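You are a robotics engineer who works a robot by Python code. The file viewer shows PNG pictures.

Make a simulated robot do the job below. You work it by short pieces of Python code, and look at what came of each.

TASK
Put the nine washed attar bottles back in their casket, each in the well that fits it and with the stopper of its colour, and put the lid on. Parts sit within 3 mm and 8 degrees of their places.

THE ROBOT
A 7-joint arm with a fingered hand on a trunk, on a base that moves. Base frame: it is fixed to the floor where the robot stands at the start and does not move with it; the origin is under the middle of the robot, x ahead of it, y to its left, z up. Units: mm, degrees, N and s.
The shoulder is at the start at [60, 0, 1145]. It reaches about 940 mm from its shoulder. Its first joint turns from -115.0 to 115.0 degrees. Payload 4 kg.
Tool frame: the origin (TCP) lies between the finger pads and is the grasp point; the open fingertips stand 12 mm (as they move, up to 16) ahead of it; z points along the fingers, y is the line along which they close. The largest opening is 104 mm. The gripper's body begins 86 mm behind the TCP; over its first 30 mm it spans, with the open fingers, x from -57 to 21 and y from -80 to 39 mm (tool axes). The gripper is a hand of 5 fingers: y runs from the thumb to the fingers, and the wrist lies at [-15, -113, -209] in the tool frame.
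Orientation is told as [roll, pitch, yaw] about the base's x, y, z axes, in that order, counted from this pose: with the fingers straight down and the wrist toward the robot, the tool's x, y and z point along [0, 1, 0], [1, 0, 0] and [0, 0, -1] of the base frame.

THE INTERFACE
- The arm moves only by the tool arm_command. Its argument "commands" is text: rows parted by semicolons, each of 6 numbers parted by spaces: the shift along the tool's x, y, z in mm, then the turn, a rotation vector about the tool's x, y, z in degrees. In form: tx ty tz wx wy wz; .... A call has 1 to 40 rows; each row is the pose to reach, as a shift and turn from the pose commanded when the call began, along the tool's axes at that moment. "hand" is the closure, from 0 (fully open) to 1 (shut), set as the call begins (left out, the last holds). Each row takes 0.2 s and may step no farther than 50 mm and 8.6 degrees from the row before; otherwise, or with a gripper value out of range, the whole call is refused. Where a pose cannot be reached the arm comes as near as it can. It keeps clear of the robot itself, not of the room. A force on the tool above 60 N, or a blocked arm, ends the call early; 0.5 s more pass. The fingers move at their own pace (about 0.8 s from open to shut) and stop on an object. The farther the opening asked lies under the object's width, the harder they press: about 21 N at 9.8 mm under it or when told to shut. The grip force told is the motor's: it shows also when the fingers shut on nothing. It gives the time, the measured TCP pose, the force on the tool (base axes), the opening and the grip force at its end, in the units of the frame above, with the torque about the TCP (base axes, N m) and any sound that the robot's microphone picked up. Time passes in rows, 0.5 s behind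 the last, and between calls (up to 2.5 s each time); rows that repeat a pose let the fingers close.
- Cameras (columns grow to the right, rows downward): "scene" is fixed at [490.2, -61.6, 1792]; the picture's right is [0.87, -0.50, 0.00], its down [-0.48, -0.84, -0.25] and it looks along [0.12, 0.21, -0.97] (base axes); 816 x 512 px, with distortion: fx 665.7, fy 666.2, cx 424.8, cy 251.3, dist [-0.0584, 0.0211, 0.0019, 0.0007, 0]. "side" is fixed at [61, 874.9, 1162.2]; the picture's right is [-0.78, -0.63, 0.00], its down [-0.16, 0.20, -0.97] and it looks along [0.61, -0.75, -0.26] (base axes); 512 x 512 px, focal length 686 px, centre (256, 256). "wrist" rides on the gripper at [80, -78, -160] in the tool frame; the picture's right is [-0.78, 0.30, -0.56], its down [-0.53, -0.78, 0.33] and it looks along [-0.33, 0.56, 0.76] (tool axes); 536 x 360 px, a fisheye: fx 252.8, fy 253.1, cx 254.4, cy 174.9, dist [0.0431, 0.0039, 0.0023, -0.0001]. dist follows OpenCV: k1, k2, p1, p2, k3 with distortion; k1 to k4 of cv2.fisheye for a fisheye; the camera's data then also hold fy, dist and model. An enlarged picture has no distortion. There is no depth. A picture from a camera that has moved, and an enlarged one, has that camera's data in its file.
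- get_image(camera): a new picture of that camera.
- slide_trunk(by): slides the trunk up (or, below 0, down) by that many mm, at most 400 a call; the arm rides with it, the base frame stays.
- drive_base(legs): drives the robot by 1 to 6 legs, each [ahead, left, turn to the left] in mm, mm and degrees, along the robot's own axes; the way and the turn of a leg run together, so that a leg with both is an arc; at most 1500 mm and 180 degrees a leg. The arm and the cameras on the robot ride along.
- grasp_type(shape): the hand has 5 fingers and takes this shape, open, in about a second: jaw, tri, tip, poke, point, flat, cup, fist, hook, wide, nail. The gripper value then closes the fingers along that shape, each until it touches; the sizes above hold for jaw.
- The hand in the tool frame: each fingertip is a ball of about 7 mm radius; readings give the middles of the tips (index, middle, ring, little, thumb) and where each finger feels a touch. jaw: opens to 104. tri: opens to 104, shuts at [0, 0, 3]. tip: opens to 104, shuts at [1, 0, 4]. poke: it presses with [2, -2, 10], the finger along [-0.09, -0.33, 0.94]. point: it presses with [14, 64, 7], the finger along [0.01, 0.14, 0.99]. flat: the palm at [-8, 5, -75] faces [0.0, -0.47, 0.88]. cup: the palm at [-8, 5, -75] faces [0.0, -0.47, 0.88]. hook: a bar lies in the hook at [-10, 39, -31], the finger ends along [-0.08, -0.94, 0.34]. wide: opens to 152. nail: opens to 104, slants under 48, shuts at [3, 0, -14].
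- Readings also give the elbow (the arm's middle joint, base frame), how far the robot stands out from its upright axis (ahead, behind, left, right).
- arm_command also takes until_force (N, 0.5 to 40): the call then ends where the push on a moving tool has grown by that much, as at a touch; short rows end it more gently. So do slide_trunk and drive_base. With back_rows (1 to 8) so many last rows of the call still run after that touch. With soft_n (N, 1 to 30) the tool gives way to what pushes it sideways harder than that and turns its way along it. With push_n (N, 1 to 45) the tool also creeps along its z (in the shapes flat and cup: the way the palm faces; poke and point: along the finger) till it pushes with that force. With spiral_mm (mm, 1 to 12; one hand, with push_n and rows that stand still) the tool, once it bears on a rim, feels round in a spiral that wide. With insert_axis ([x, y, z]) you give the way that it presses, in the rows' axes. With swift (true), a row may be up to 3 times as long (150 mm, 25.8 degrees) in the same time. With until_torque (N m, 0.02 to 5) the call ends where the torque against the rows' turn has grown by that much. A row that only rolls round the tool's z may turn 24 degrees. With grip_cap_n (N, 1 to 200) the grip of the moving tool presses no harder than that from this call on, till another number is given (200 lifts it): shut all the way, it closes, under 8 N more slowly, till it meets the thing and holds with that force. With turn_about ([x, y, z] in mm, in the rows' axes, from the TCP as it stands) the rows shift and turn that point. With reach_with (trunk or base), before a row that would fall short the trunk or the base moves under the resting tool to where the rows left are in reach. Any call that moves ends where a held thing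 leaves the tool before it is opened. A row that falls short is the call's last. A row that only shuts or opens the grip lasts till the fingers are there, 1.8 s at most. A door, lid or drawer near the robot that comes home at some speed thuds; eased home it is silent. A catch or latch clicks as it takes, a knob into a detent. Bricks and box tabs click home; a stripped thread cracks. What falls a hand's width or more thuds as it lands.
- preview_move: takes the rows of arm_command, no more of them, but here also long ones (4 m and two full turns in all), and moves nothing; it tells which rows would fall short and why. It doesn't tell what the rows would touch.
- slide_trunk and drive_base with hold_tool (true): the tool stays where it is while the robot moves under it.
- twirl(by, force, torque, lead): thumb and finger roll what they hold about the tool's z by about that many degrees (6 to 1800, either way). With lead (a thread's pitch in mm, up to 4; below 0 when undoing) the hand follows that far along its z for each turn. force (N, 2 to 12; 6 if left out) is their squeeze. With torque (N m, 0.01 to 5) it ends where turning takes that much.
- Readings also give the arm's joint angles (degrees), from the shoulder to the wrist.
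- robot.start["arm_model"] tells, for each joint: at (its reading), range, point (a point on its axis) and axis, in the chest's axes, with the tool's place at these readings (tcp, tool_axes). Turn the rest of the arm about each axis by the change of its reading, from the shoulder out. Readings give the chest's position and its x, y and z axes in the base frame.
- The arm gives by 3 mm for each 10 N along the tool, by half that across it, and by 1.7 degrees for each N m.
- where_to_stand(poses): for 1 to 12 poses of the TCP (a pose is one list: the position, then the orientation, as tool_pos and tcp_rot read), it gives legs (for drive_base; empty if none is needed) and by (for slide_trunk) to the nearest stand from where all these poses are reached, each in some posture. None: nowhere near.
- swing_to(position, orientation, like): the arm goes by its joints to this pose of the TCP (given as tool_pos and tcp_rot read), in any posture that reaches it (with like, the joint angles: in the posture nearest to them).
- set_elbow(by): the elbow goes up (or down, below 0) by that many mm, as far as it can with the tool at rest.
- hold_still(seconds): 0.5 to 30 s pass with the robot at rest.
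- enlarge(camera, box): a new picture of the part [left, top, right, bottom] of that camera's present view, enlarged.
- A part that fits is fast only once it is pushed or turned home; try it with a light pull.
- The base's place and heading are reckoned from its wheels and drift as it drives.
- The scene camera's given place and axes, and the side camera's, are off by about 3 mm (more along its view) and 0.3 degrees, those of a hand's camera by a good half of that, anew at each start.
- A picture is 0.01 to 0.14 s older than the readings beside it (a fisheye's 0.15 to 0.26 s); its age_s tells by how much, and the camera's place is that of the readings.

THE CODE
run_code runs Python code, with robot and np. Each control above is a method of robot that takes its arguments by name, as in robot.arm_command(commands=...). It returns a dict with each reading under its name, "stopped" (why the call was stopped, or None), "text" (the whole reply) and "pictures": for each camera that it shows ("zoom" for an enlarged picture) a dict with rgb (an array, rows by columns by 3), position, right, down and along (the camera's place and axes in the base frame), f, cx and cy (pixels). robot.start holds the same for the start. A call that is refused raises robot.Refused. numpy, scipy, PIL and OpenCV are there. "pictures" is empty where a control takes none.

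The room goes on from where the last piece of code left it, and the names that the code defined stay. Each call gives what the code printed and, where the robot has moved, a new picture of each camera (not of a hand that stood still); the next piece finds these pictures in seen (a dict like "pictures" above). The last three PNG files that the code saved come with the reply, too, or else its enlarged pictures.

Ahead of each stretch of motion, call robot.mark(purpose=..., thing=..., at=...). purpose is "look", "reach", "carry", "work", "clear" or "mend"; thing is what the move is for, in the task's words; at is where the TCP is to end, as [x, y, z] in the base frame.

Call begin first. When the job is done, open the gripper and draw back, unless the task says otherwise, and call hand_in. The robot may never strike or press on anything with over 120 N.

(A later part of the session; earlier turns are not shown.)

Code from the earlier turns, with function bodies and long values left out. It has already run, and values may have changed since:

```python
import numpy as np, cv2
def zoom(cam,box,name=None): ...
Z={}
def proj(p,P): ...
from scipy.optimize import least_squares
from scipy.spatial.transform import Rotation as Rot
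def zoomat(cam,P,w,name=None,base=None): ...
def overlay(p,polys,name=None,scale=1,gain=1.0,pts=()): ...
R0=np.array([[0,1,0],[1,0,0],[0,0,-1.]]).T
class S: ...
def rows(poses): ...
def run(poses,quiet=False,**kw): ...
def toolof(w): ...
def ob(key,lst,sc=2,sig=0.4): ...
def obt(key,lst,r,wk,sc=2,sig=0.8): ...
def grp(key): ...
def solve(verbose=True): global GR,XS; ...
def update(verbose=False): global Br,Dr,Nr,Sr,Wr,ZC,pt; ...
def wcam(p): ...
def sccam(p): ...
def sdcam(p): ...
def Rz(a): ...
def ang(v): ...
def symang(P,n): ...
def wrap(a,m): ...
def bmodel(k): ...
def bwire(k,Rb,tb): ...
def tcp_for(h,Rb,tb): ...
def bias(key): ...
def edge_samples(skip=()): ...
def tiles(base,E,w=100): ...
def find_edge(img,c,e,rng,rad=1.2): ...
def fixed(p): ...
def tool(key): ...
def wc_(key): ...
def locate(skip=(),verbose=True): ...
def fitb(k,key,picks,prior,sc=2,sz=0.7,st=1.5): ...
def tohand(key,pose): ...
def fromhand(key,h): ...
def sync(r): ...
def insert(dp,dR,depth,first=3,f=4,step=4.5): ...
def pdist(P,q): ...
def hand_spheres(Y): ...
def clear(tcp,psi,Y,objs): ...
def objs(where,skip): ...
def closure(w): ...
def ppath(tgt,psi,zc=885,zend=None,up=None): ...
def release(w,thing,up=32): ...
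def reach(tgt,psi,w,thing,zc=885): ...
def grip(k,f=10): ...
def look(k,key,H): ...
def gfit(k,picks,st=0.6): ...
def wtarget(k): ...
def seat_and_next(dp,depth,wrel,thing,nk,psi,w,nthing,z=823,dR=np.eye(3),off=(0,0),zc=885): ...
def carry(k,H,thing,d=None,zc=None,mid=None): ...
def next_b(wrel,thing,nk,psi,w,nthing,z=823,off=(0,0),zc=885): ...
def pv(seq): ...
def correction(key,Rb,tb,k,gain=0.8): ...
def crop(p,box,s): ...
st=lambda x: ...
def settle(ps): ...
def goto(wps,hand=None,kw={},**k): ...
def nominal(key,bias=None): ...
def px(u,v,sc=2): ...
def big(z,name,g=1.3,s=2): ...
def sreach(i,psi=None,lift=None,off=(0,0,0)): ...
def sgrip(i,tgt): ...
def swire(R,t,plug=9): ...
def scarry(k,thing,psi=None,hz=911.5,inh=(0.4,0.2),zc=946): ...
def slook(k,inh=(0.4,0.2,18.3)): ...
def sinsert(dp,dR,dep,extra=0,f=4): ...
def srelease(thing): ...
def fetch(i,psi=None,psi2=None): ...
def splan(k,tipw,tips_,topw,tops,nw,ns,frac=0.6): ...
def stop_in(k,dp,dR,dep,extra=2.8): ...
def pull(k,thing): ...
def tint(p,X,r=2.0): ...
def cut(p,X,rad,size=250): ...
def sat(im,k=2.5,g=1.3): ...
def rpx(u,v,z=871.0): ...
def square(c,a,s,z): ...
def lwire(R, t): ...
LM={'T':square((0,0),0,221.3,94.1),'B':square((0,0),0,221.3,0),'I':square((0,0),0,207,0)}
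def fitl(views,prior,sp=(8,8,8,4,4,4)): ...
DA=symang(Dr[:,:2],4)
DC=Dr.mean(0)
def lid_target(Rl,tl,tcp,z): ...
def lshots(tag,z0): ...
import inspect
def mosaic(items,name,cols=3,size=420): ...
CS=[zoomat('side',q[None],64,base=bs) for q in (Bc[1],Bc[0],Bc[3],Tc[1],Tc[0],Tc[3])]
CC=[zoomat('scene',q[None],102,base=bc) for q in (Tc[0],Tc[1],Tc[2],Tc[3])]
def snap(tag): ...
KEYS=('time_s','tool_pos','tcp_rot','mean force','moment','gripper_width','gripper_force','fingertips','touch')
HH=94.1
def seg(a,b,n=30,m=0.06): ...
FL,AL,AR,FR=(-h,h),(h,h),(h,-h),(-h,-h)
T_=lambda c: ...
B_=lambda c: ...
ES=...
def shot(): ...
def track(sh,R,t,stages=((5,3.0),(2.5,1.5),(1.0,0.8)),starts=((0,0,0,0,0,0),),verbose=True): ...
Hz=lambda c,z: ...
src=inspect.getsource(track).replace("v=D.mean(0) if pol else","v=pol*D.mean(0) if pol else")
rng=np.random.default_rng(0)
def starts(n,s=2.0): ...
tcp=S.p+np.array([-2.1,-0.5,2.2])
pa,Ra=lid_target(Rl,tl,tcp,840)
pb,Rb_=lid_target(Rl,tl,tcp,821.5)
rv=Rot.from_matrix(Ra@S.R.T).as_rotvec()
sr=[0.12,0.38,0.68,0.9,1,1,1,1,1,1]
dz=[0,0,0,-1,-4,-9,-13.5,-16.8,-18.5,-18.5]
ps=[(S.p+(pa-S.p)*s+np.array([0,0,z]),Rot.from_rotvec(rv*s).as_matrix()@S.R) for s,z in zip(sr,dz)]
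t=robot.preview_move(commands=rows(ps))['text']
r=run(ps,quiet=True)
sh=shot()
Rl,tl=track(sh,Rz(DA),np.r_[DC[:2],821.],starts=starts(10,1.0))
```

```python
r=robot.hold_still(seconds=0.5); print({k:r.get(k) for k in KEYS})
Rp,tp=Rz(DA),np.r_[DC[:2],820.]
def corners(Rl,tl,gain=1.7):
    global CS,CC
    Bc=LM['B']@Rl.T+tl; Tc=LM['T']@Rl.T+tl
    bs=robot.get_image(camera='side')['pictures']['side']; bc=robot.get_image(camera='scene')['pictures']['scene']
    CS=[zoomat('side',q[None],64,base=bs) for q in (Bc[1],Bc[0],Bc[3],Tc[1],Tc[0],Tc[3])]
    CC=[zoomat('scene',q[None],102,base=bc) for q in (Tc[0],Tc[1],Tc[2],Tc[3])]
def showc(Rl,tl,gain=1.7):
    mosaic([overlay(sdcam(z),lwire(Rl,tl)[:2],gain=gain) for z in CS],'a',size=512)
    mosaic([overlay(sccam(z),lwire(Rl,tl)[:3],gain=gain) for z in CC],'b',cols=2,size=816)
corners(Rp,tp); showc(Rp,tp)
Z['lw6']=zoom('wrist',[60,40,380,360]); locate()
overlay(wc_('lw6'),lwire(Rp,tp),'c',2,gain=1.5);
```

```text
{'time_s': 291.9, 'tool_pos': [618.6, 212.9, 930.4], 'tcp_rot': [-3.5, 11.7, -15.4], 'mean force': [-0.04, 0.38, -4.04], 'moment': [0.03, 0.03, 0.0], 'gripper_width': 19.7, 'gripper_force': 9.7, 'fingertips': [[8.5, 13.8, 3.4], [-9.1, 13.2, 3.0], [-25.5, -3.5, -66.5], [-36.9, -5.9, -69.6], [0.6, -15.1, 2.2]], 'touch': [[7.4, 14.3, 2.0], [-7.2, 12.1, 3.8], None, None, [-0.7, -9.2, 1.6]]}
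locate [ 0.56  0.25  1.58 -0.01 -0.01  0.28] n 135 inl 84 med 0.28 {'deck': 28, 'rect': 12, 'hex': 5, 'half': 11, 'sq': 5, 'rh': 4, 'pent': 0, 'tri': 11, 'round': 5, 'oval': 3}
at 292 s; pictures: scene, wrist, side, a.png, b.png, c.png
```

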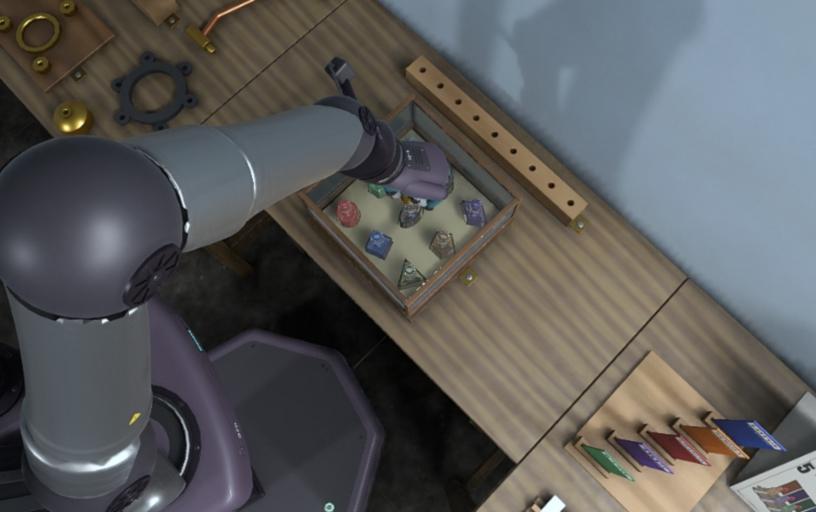

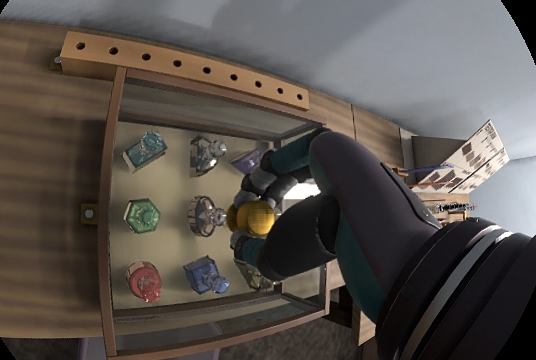

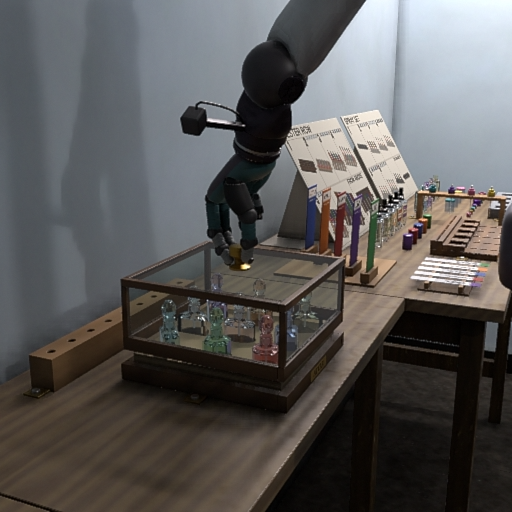

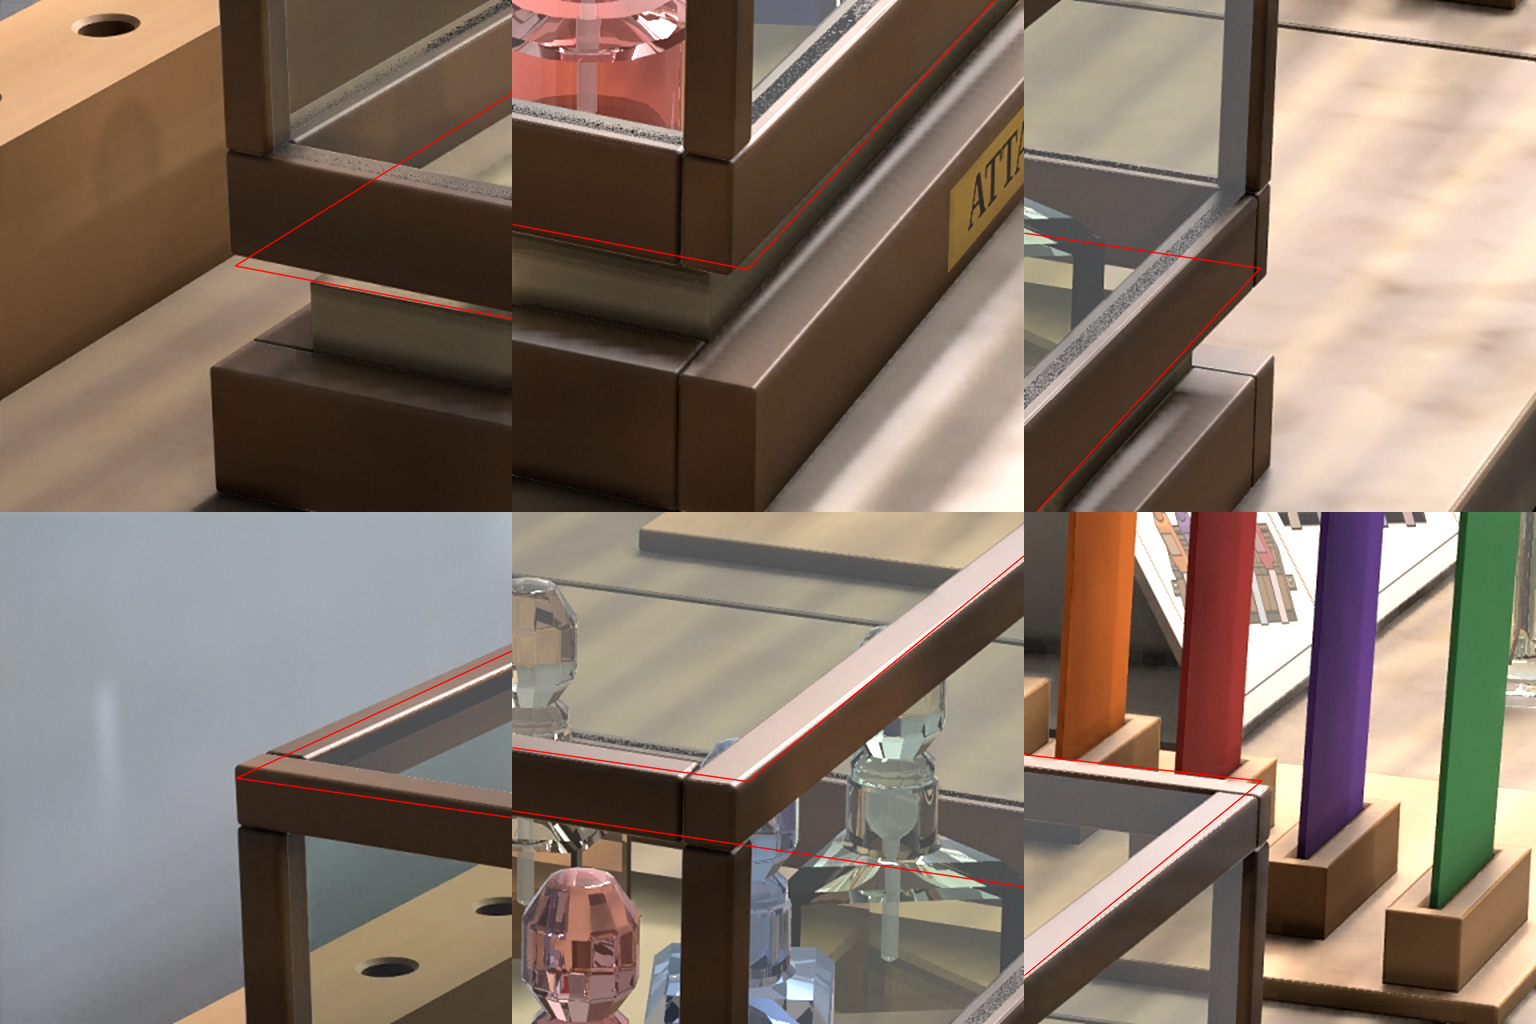

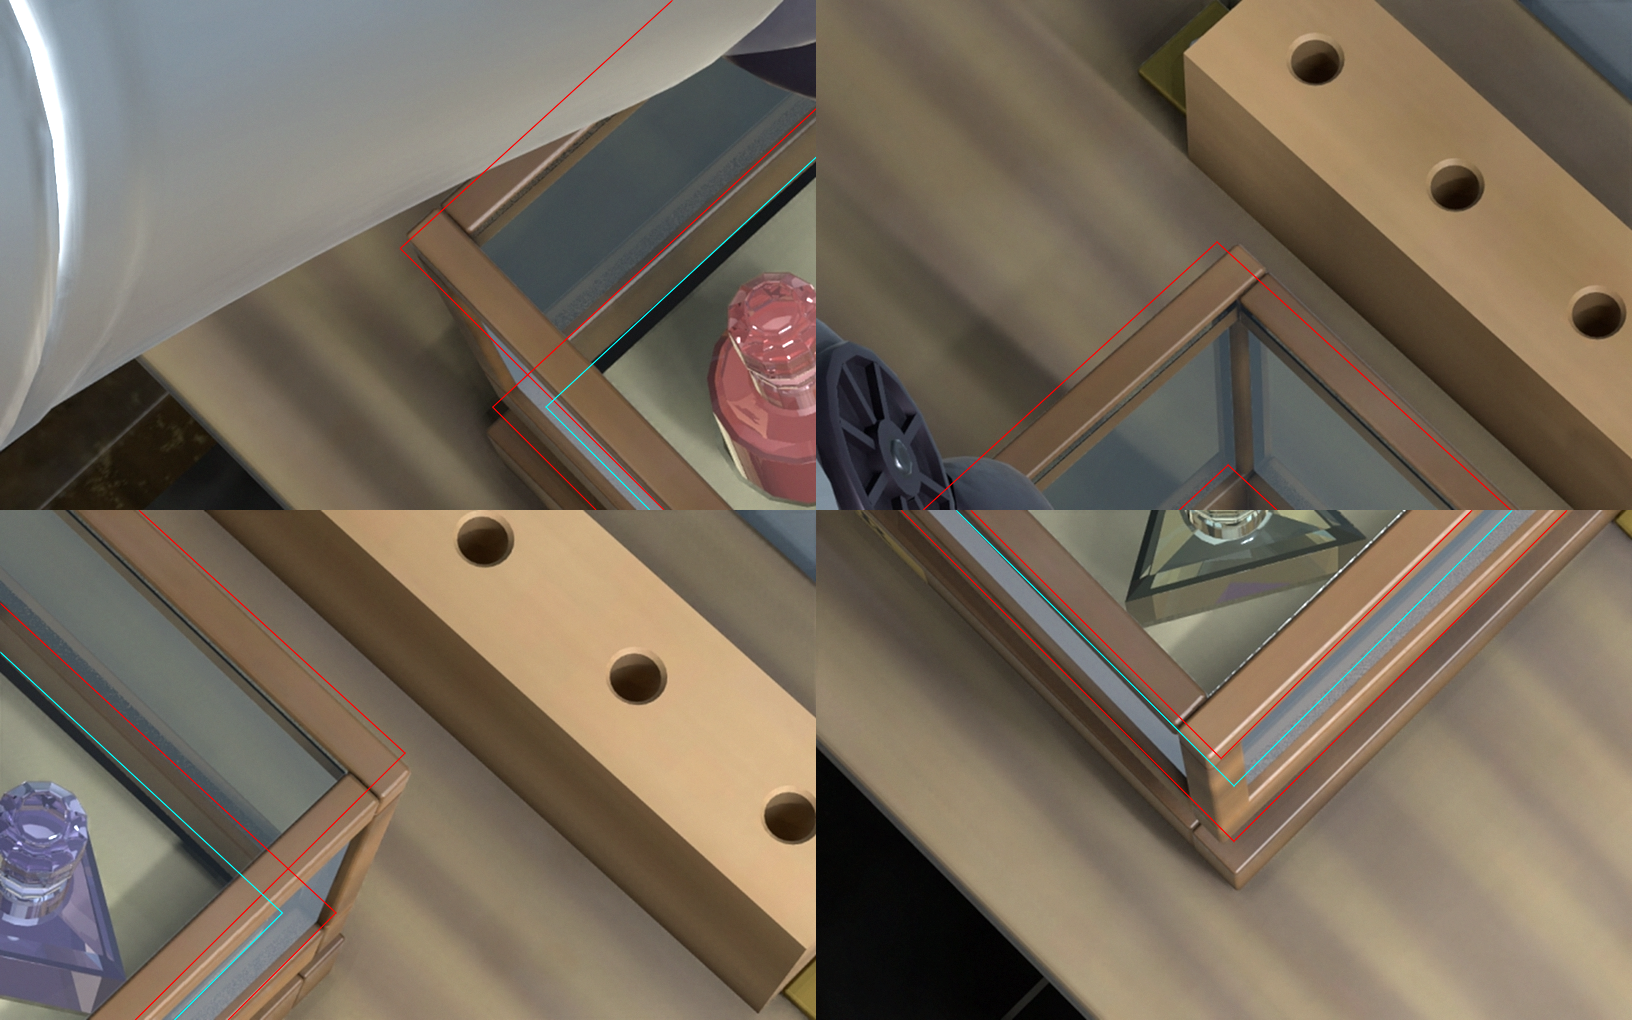

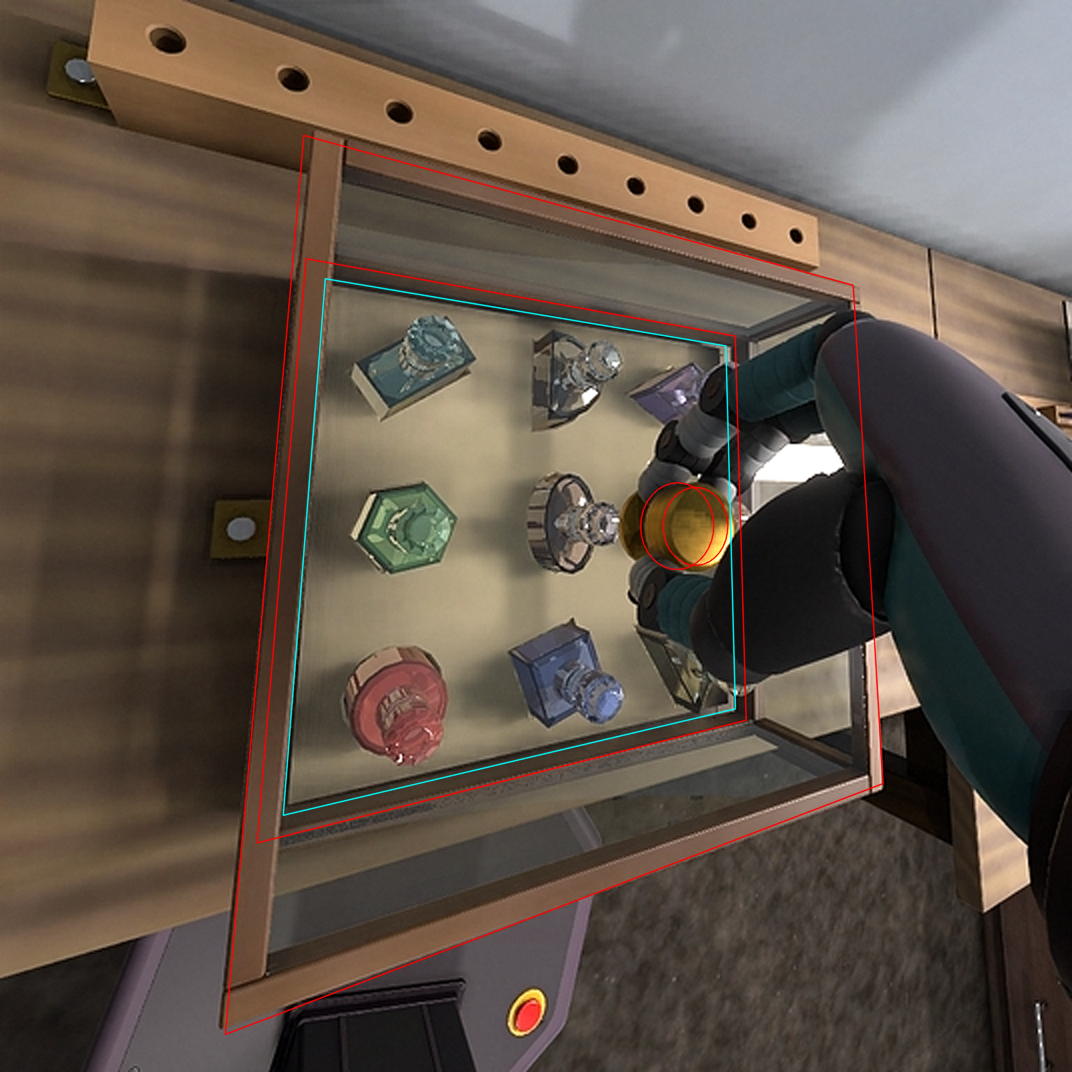

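```python
def picks(ps,pc):
    V=[]
    for z,k,p in zip(CS,'BBBTTT',ps):
        if p: V.append((sdcam(z),1,[(k,*p)]))
    for z,p in zip(CC,pc):
        if p: V.append((sccam(z),1,[('T',*p)]))
    return V
V=picks([(232,254),(220,273),(242,277),(236,255),(226,274),(247,274)],[(407,235),(424,243),(410,260),(393,250)])
Rl,tl=fitl(V,(Rp,tp)); print('off',tl-np.r_[DC[:2],0]); print(LM['B']@Rl.T+tl)
# base corners
obs=[(sdcam(CS[0]),1,(211,368)),(sdcam(CS[1]),0,(244,388)),(sdcam(CS[2]),3,(250,355)),(sccam(CC[0]),0,(488,430)),(sccam(CC[3]),3,(422,367)),(sccam(CC[2]),2,(346,432))]
U=LM['B']/110.65
def rb(x):
    o=[]
    for c,i,uv in obs:
        X=Rz(x[2])@(U[i]*x[3])+[x[0],x[1],x[4]]
        o+=list((proj(c,[X])[0]-uv)/c['f']*np.dot(X-c['position'],c['along']))
    return np.array(o)
s=least_squares(rb,[DC[0],DC[1],DA,110.6,802.5]); print('base',s.x,rb(s.x),DC,DA)
mosaic([overlay(sdcam(z),lwire(Rl,tl)[:2]+[(square(DC[:2],DA,204,815.1),(0,255,0))],gain=2) for z in CS],'a',size=512)
mosaic([overlay(sccam(z),lwire(Rl,tl)[:3]+[(square(DC[:2],DA,204,815.1),(0,255,0))],gain=1.7) for z in CC],'b',cols=2,size=816)
```

```text
lid [624.05 209.62 819.85] [ 0.13 -0.24 -1.02] res [ 0.23 -0.09 -0.57 -0.22 -0.18 -0.38  0.22  0.12 -0.92 -0.2  -0.32  0.25 -0.09  0.49 -0.71  0.31 -0.14  0.21 -0.03  0.34]
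off [  0.74  -0.82 819.85]
[[489.86 290.11 819.45]
 [704.54 343.82 820.48]
 [758.25 129.14 820.25]
 [543.57  75.42 819.22]]
base [623.72 210.26  14.98 113.67 802.74] [ 0.34 -0.04 -0.3   0.23  0.34 -0.08  0.12  0.26 -0.29 -0.15  0.33 -0.48] [623.31 210.45 815.12] 15.067299124726391
at 292 s; pictures: a.png, b.png
```

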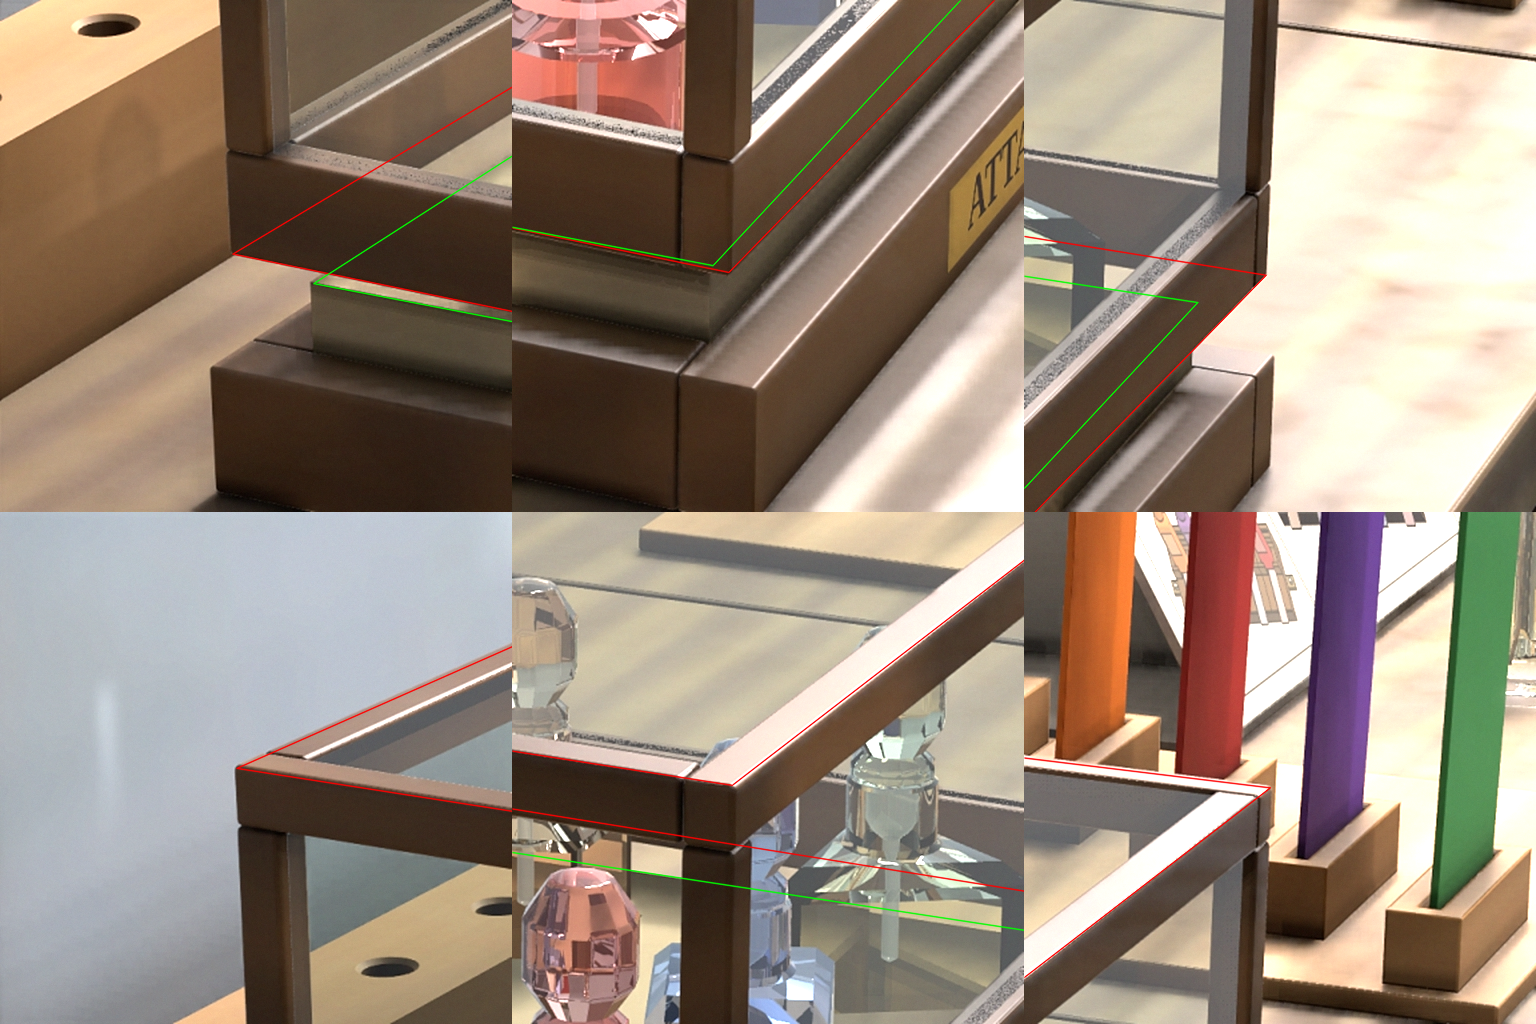

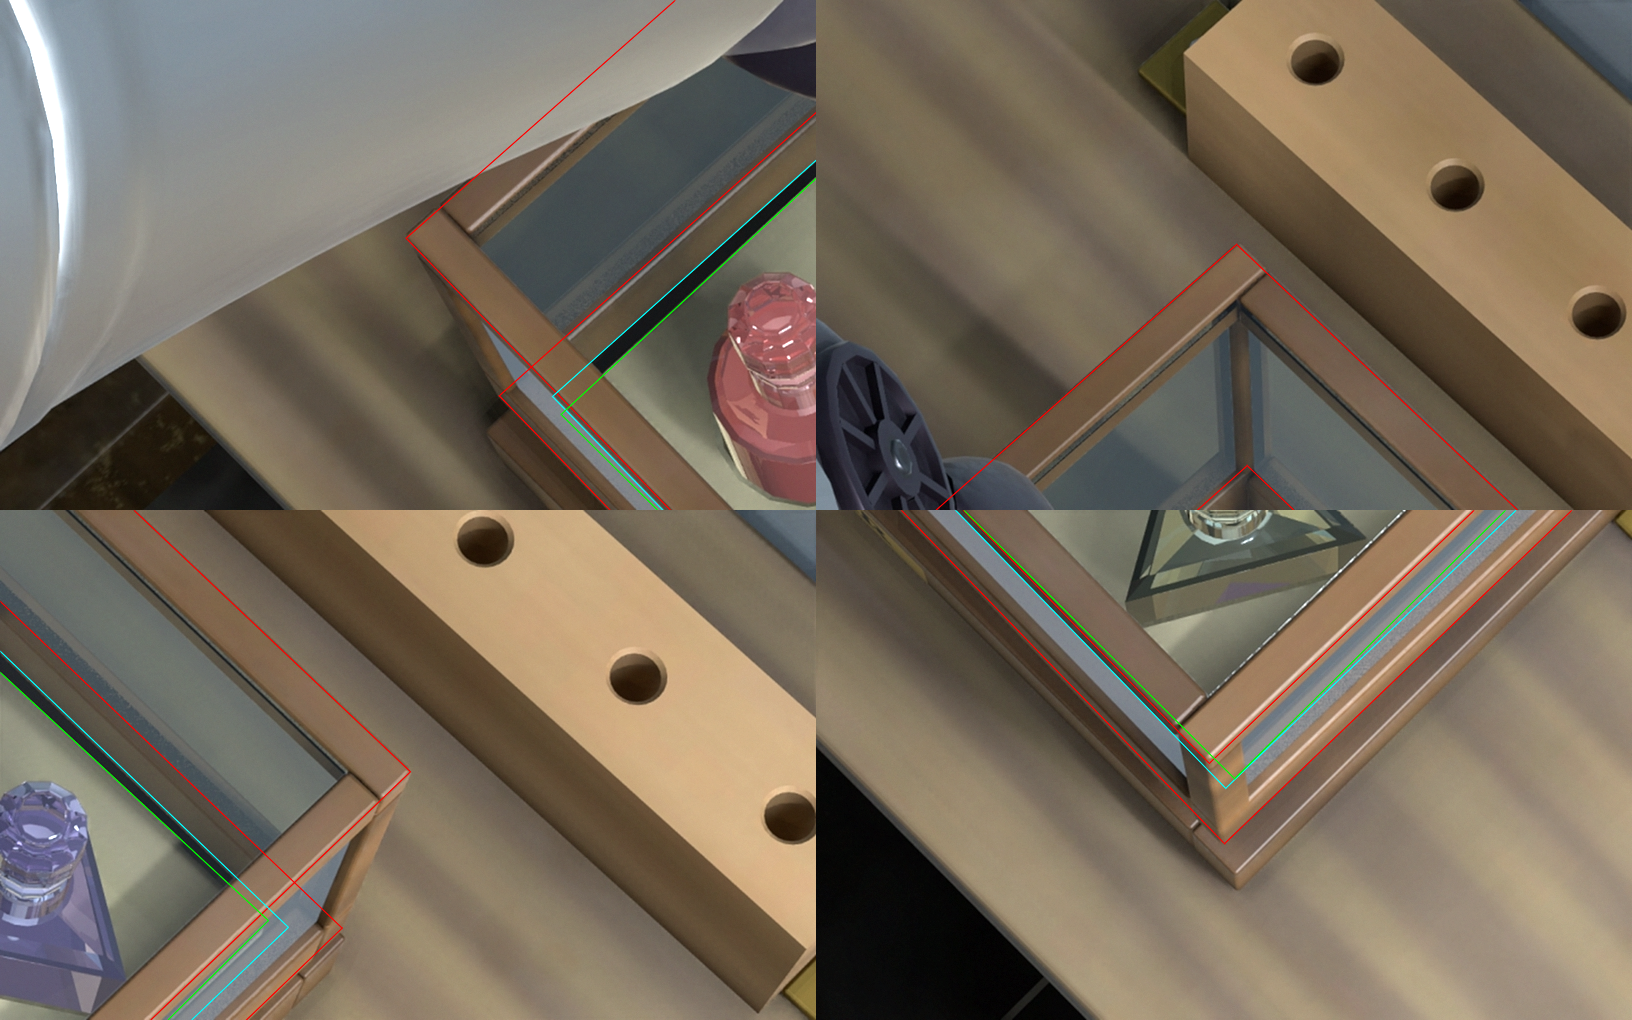

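```python
r=robot.hold_still(seconds=0.5); print({k:r.get(k) for k in KEYS})
corners(Rp,tp); showc(Rl,tl)
```

```text
{'time_s': 292.4, 'tool_pos': [618.7, 212.9, 930.4], 'tcp_rot': [-3.5, 11.7, -15.4], 'mean force': [0.15, -0.32, -4.51], 'moment': [-0.02, 0.01, 0.02], 'gripper_width': 19.7, 'gripper_force': 10.5, 'fingertips': [[8.5, 13.8, 3.4], [-9.1, 13.2, 3.0], [-25.5, -3.5, -66.5], [-36.9, -5.9, -69.6], [0.6, -15.1, 2.2]], 'touch': [[6.8, 13.8, 1.0], [-6.5, 12.1, 4.0], None, None, [-0.4, -10.8, 1.5]]}
at 292 s; pictures: scene, wrist, side, a.png, b.png
```

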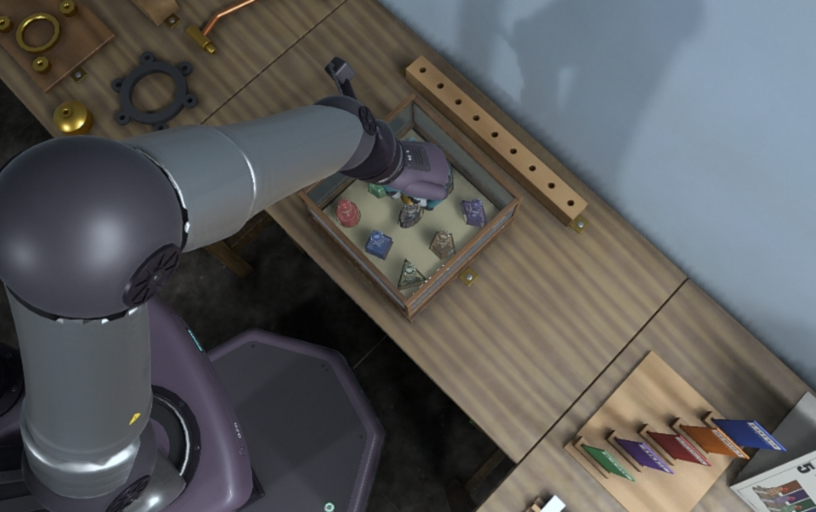

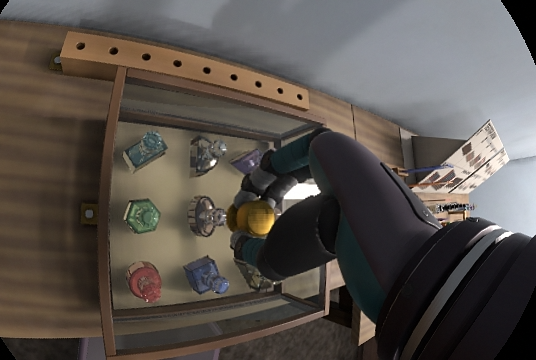

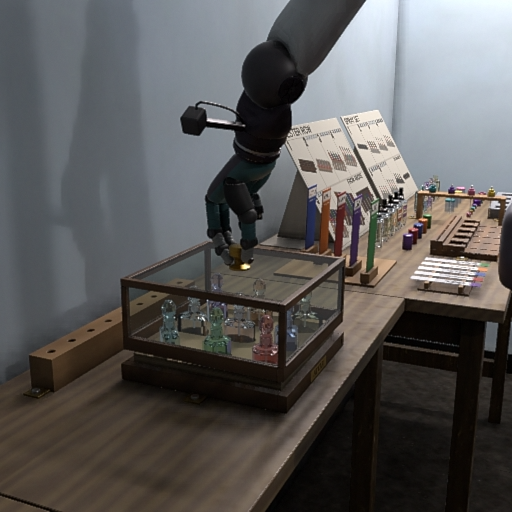

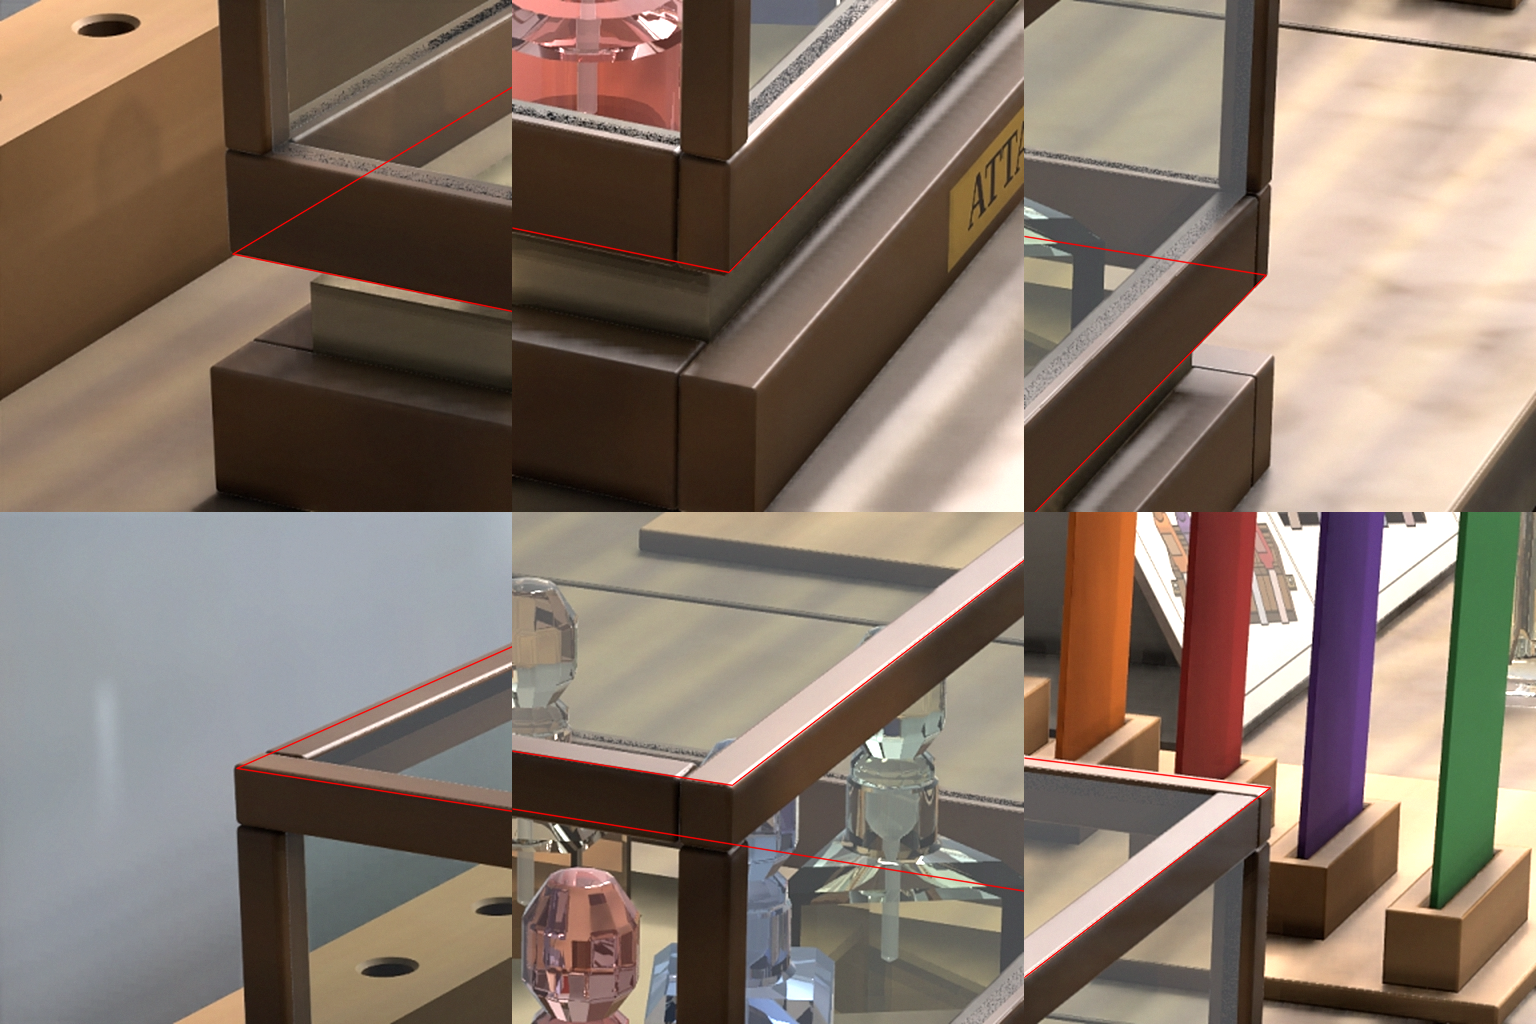

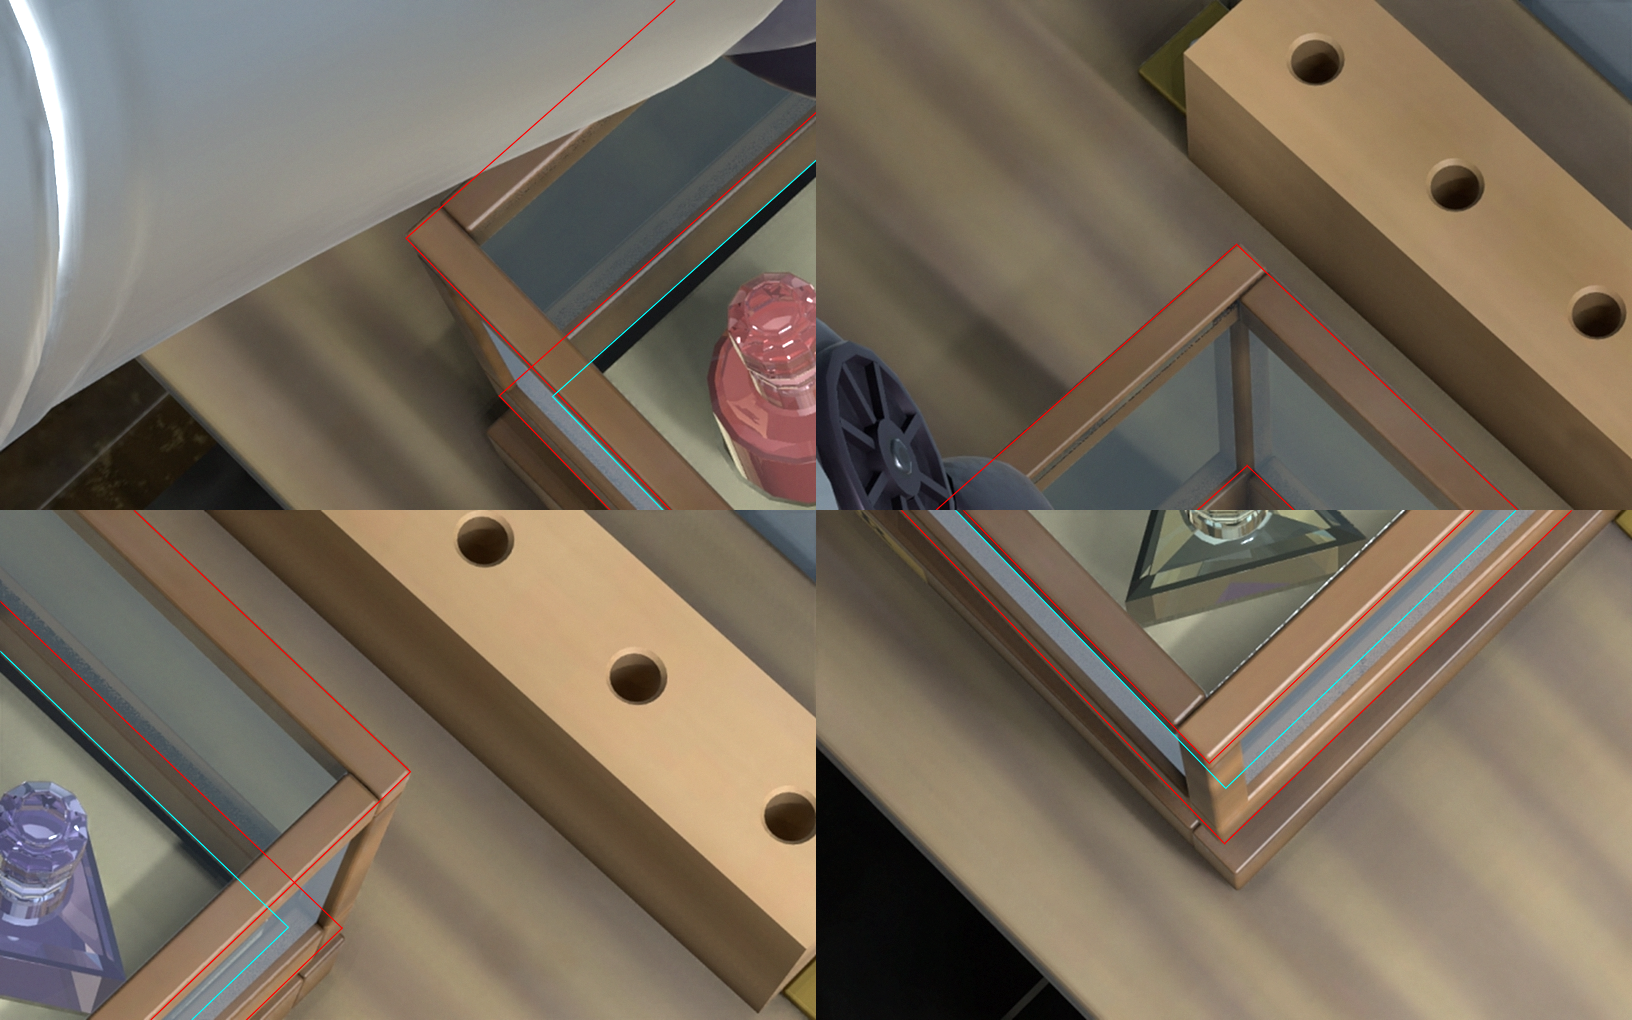

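```python
tcp=S.p+np.array([-2.9,0.5,1.5])
dR=Rz(1.05); tgt=np.array([623.5,210.3])
pn=np.r_[tgt,tl[2]]-dR@(tl-tcp)-(tcp-S.p); print(pn-S.p)
p0=S.p.copy(); Rs=S.R.copy()
ps=[(p0+(pn-p0)*s+np.array([0,0,z]),Rz(1.05*s)@Rs) for s,z in [(0.3,-0.3),(0.7,-0.8),(1,-1.4),(1,-2.2),(1,-3.5),(1,-5.5),(1,-8),(1,-11),(1,-14),(1,-16.2),(1,-17.8),(1,-19.2),(1,-20.5)]]
robot.mark(purpose='carry',thing='lid',at=(pn-[0,0,17.3]).round().tolist())
r=run(ps,quiet=True,until_force=5); print({k:r.get(k) for k in KEYS}, r['stopped']); print(r['text'][:600])
Rp,tp=Rz(DA),np.r_[623.5,210.3,802.7]
corners(Rp,tp); showc(Rp,tp)
```

```text
[-0.61  0.59  0.  ]
{'time_s': 295.7, 'tool_pos': [619.1, 214.5, 913.6], 'tcp_rot': [-3.6, 12.1, -14.5], 'mean force': None, 'moment': [0.0, 0.02, 0.01], 'gripper_width': 19.3, 'gripper_force': 10.0, 'fingertips': [[8.5, 13.8, 3.4], [-9.1, 13.2, 3.0], [-25.5, -3.5, -66.5], [-36.9, -5.9, -69.6], [-0.4, -16.2, 2.3]], 'touch': [[6.3, 13.5, 1.2], [-6.3, 11.8, 3.6], None, None, [-0.8, -10.8, 1.5]]} stopped in row 13: the force on the tool changed by as much as was asked; the commanded pose now lies on the row's line, as far along as the tool got
time_s: 295.7
tool_pos: [619.1, 214.5, 913.6]
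tcp_rot: [-3.6, 12.1, -14.5]
force: [1.7, -1.1, -2.8]
moment: [0.0, 0.02, 0.01]
gripper_width: 19.3
gripper_force: 10.0
shape: tri
fingertips: [[8.5, 13.8, 3.4], [-9.1, 13.2, 3.0], [-25.5, -3.5, -66.5], [-36.9, -5.9, -69.6], [-0.4, -16.2, 2.3]]
touch: [[6.3, 13.5, 1.2], [-6.3, 11.8, 3.6], -, -, [-0.8, -10.8, 1.5]]
joint angles: [-17.6, 34.1, 8.5, 112.6, 121.8, -26.6, -91.5]
elbow: [384.9, 125.0, 1434.3]
joints allow a turn about the tool's z of: [310.0, -60.0]
trunk travel left (down, up): [-725.0, 265.0]
robot x, y, heading: [136.7, 64.9, 0.2]
sta
at 296 s; pictures: scene, wrist, side, a.png, b.png
```

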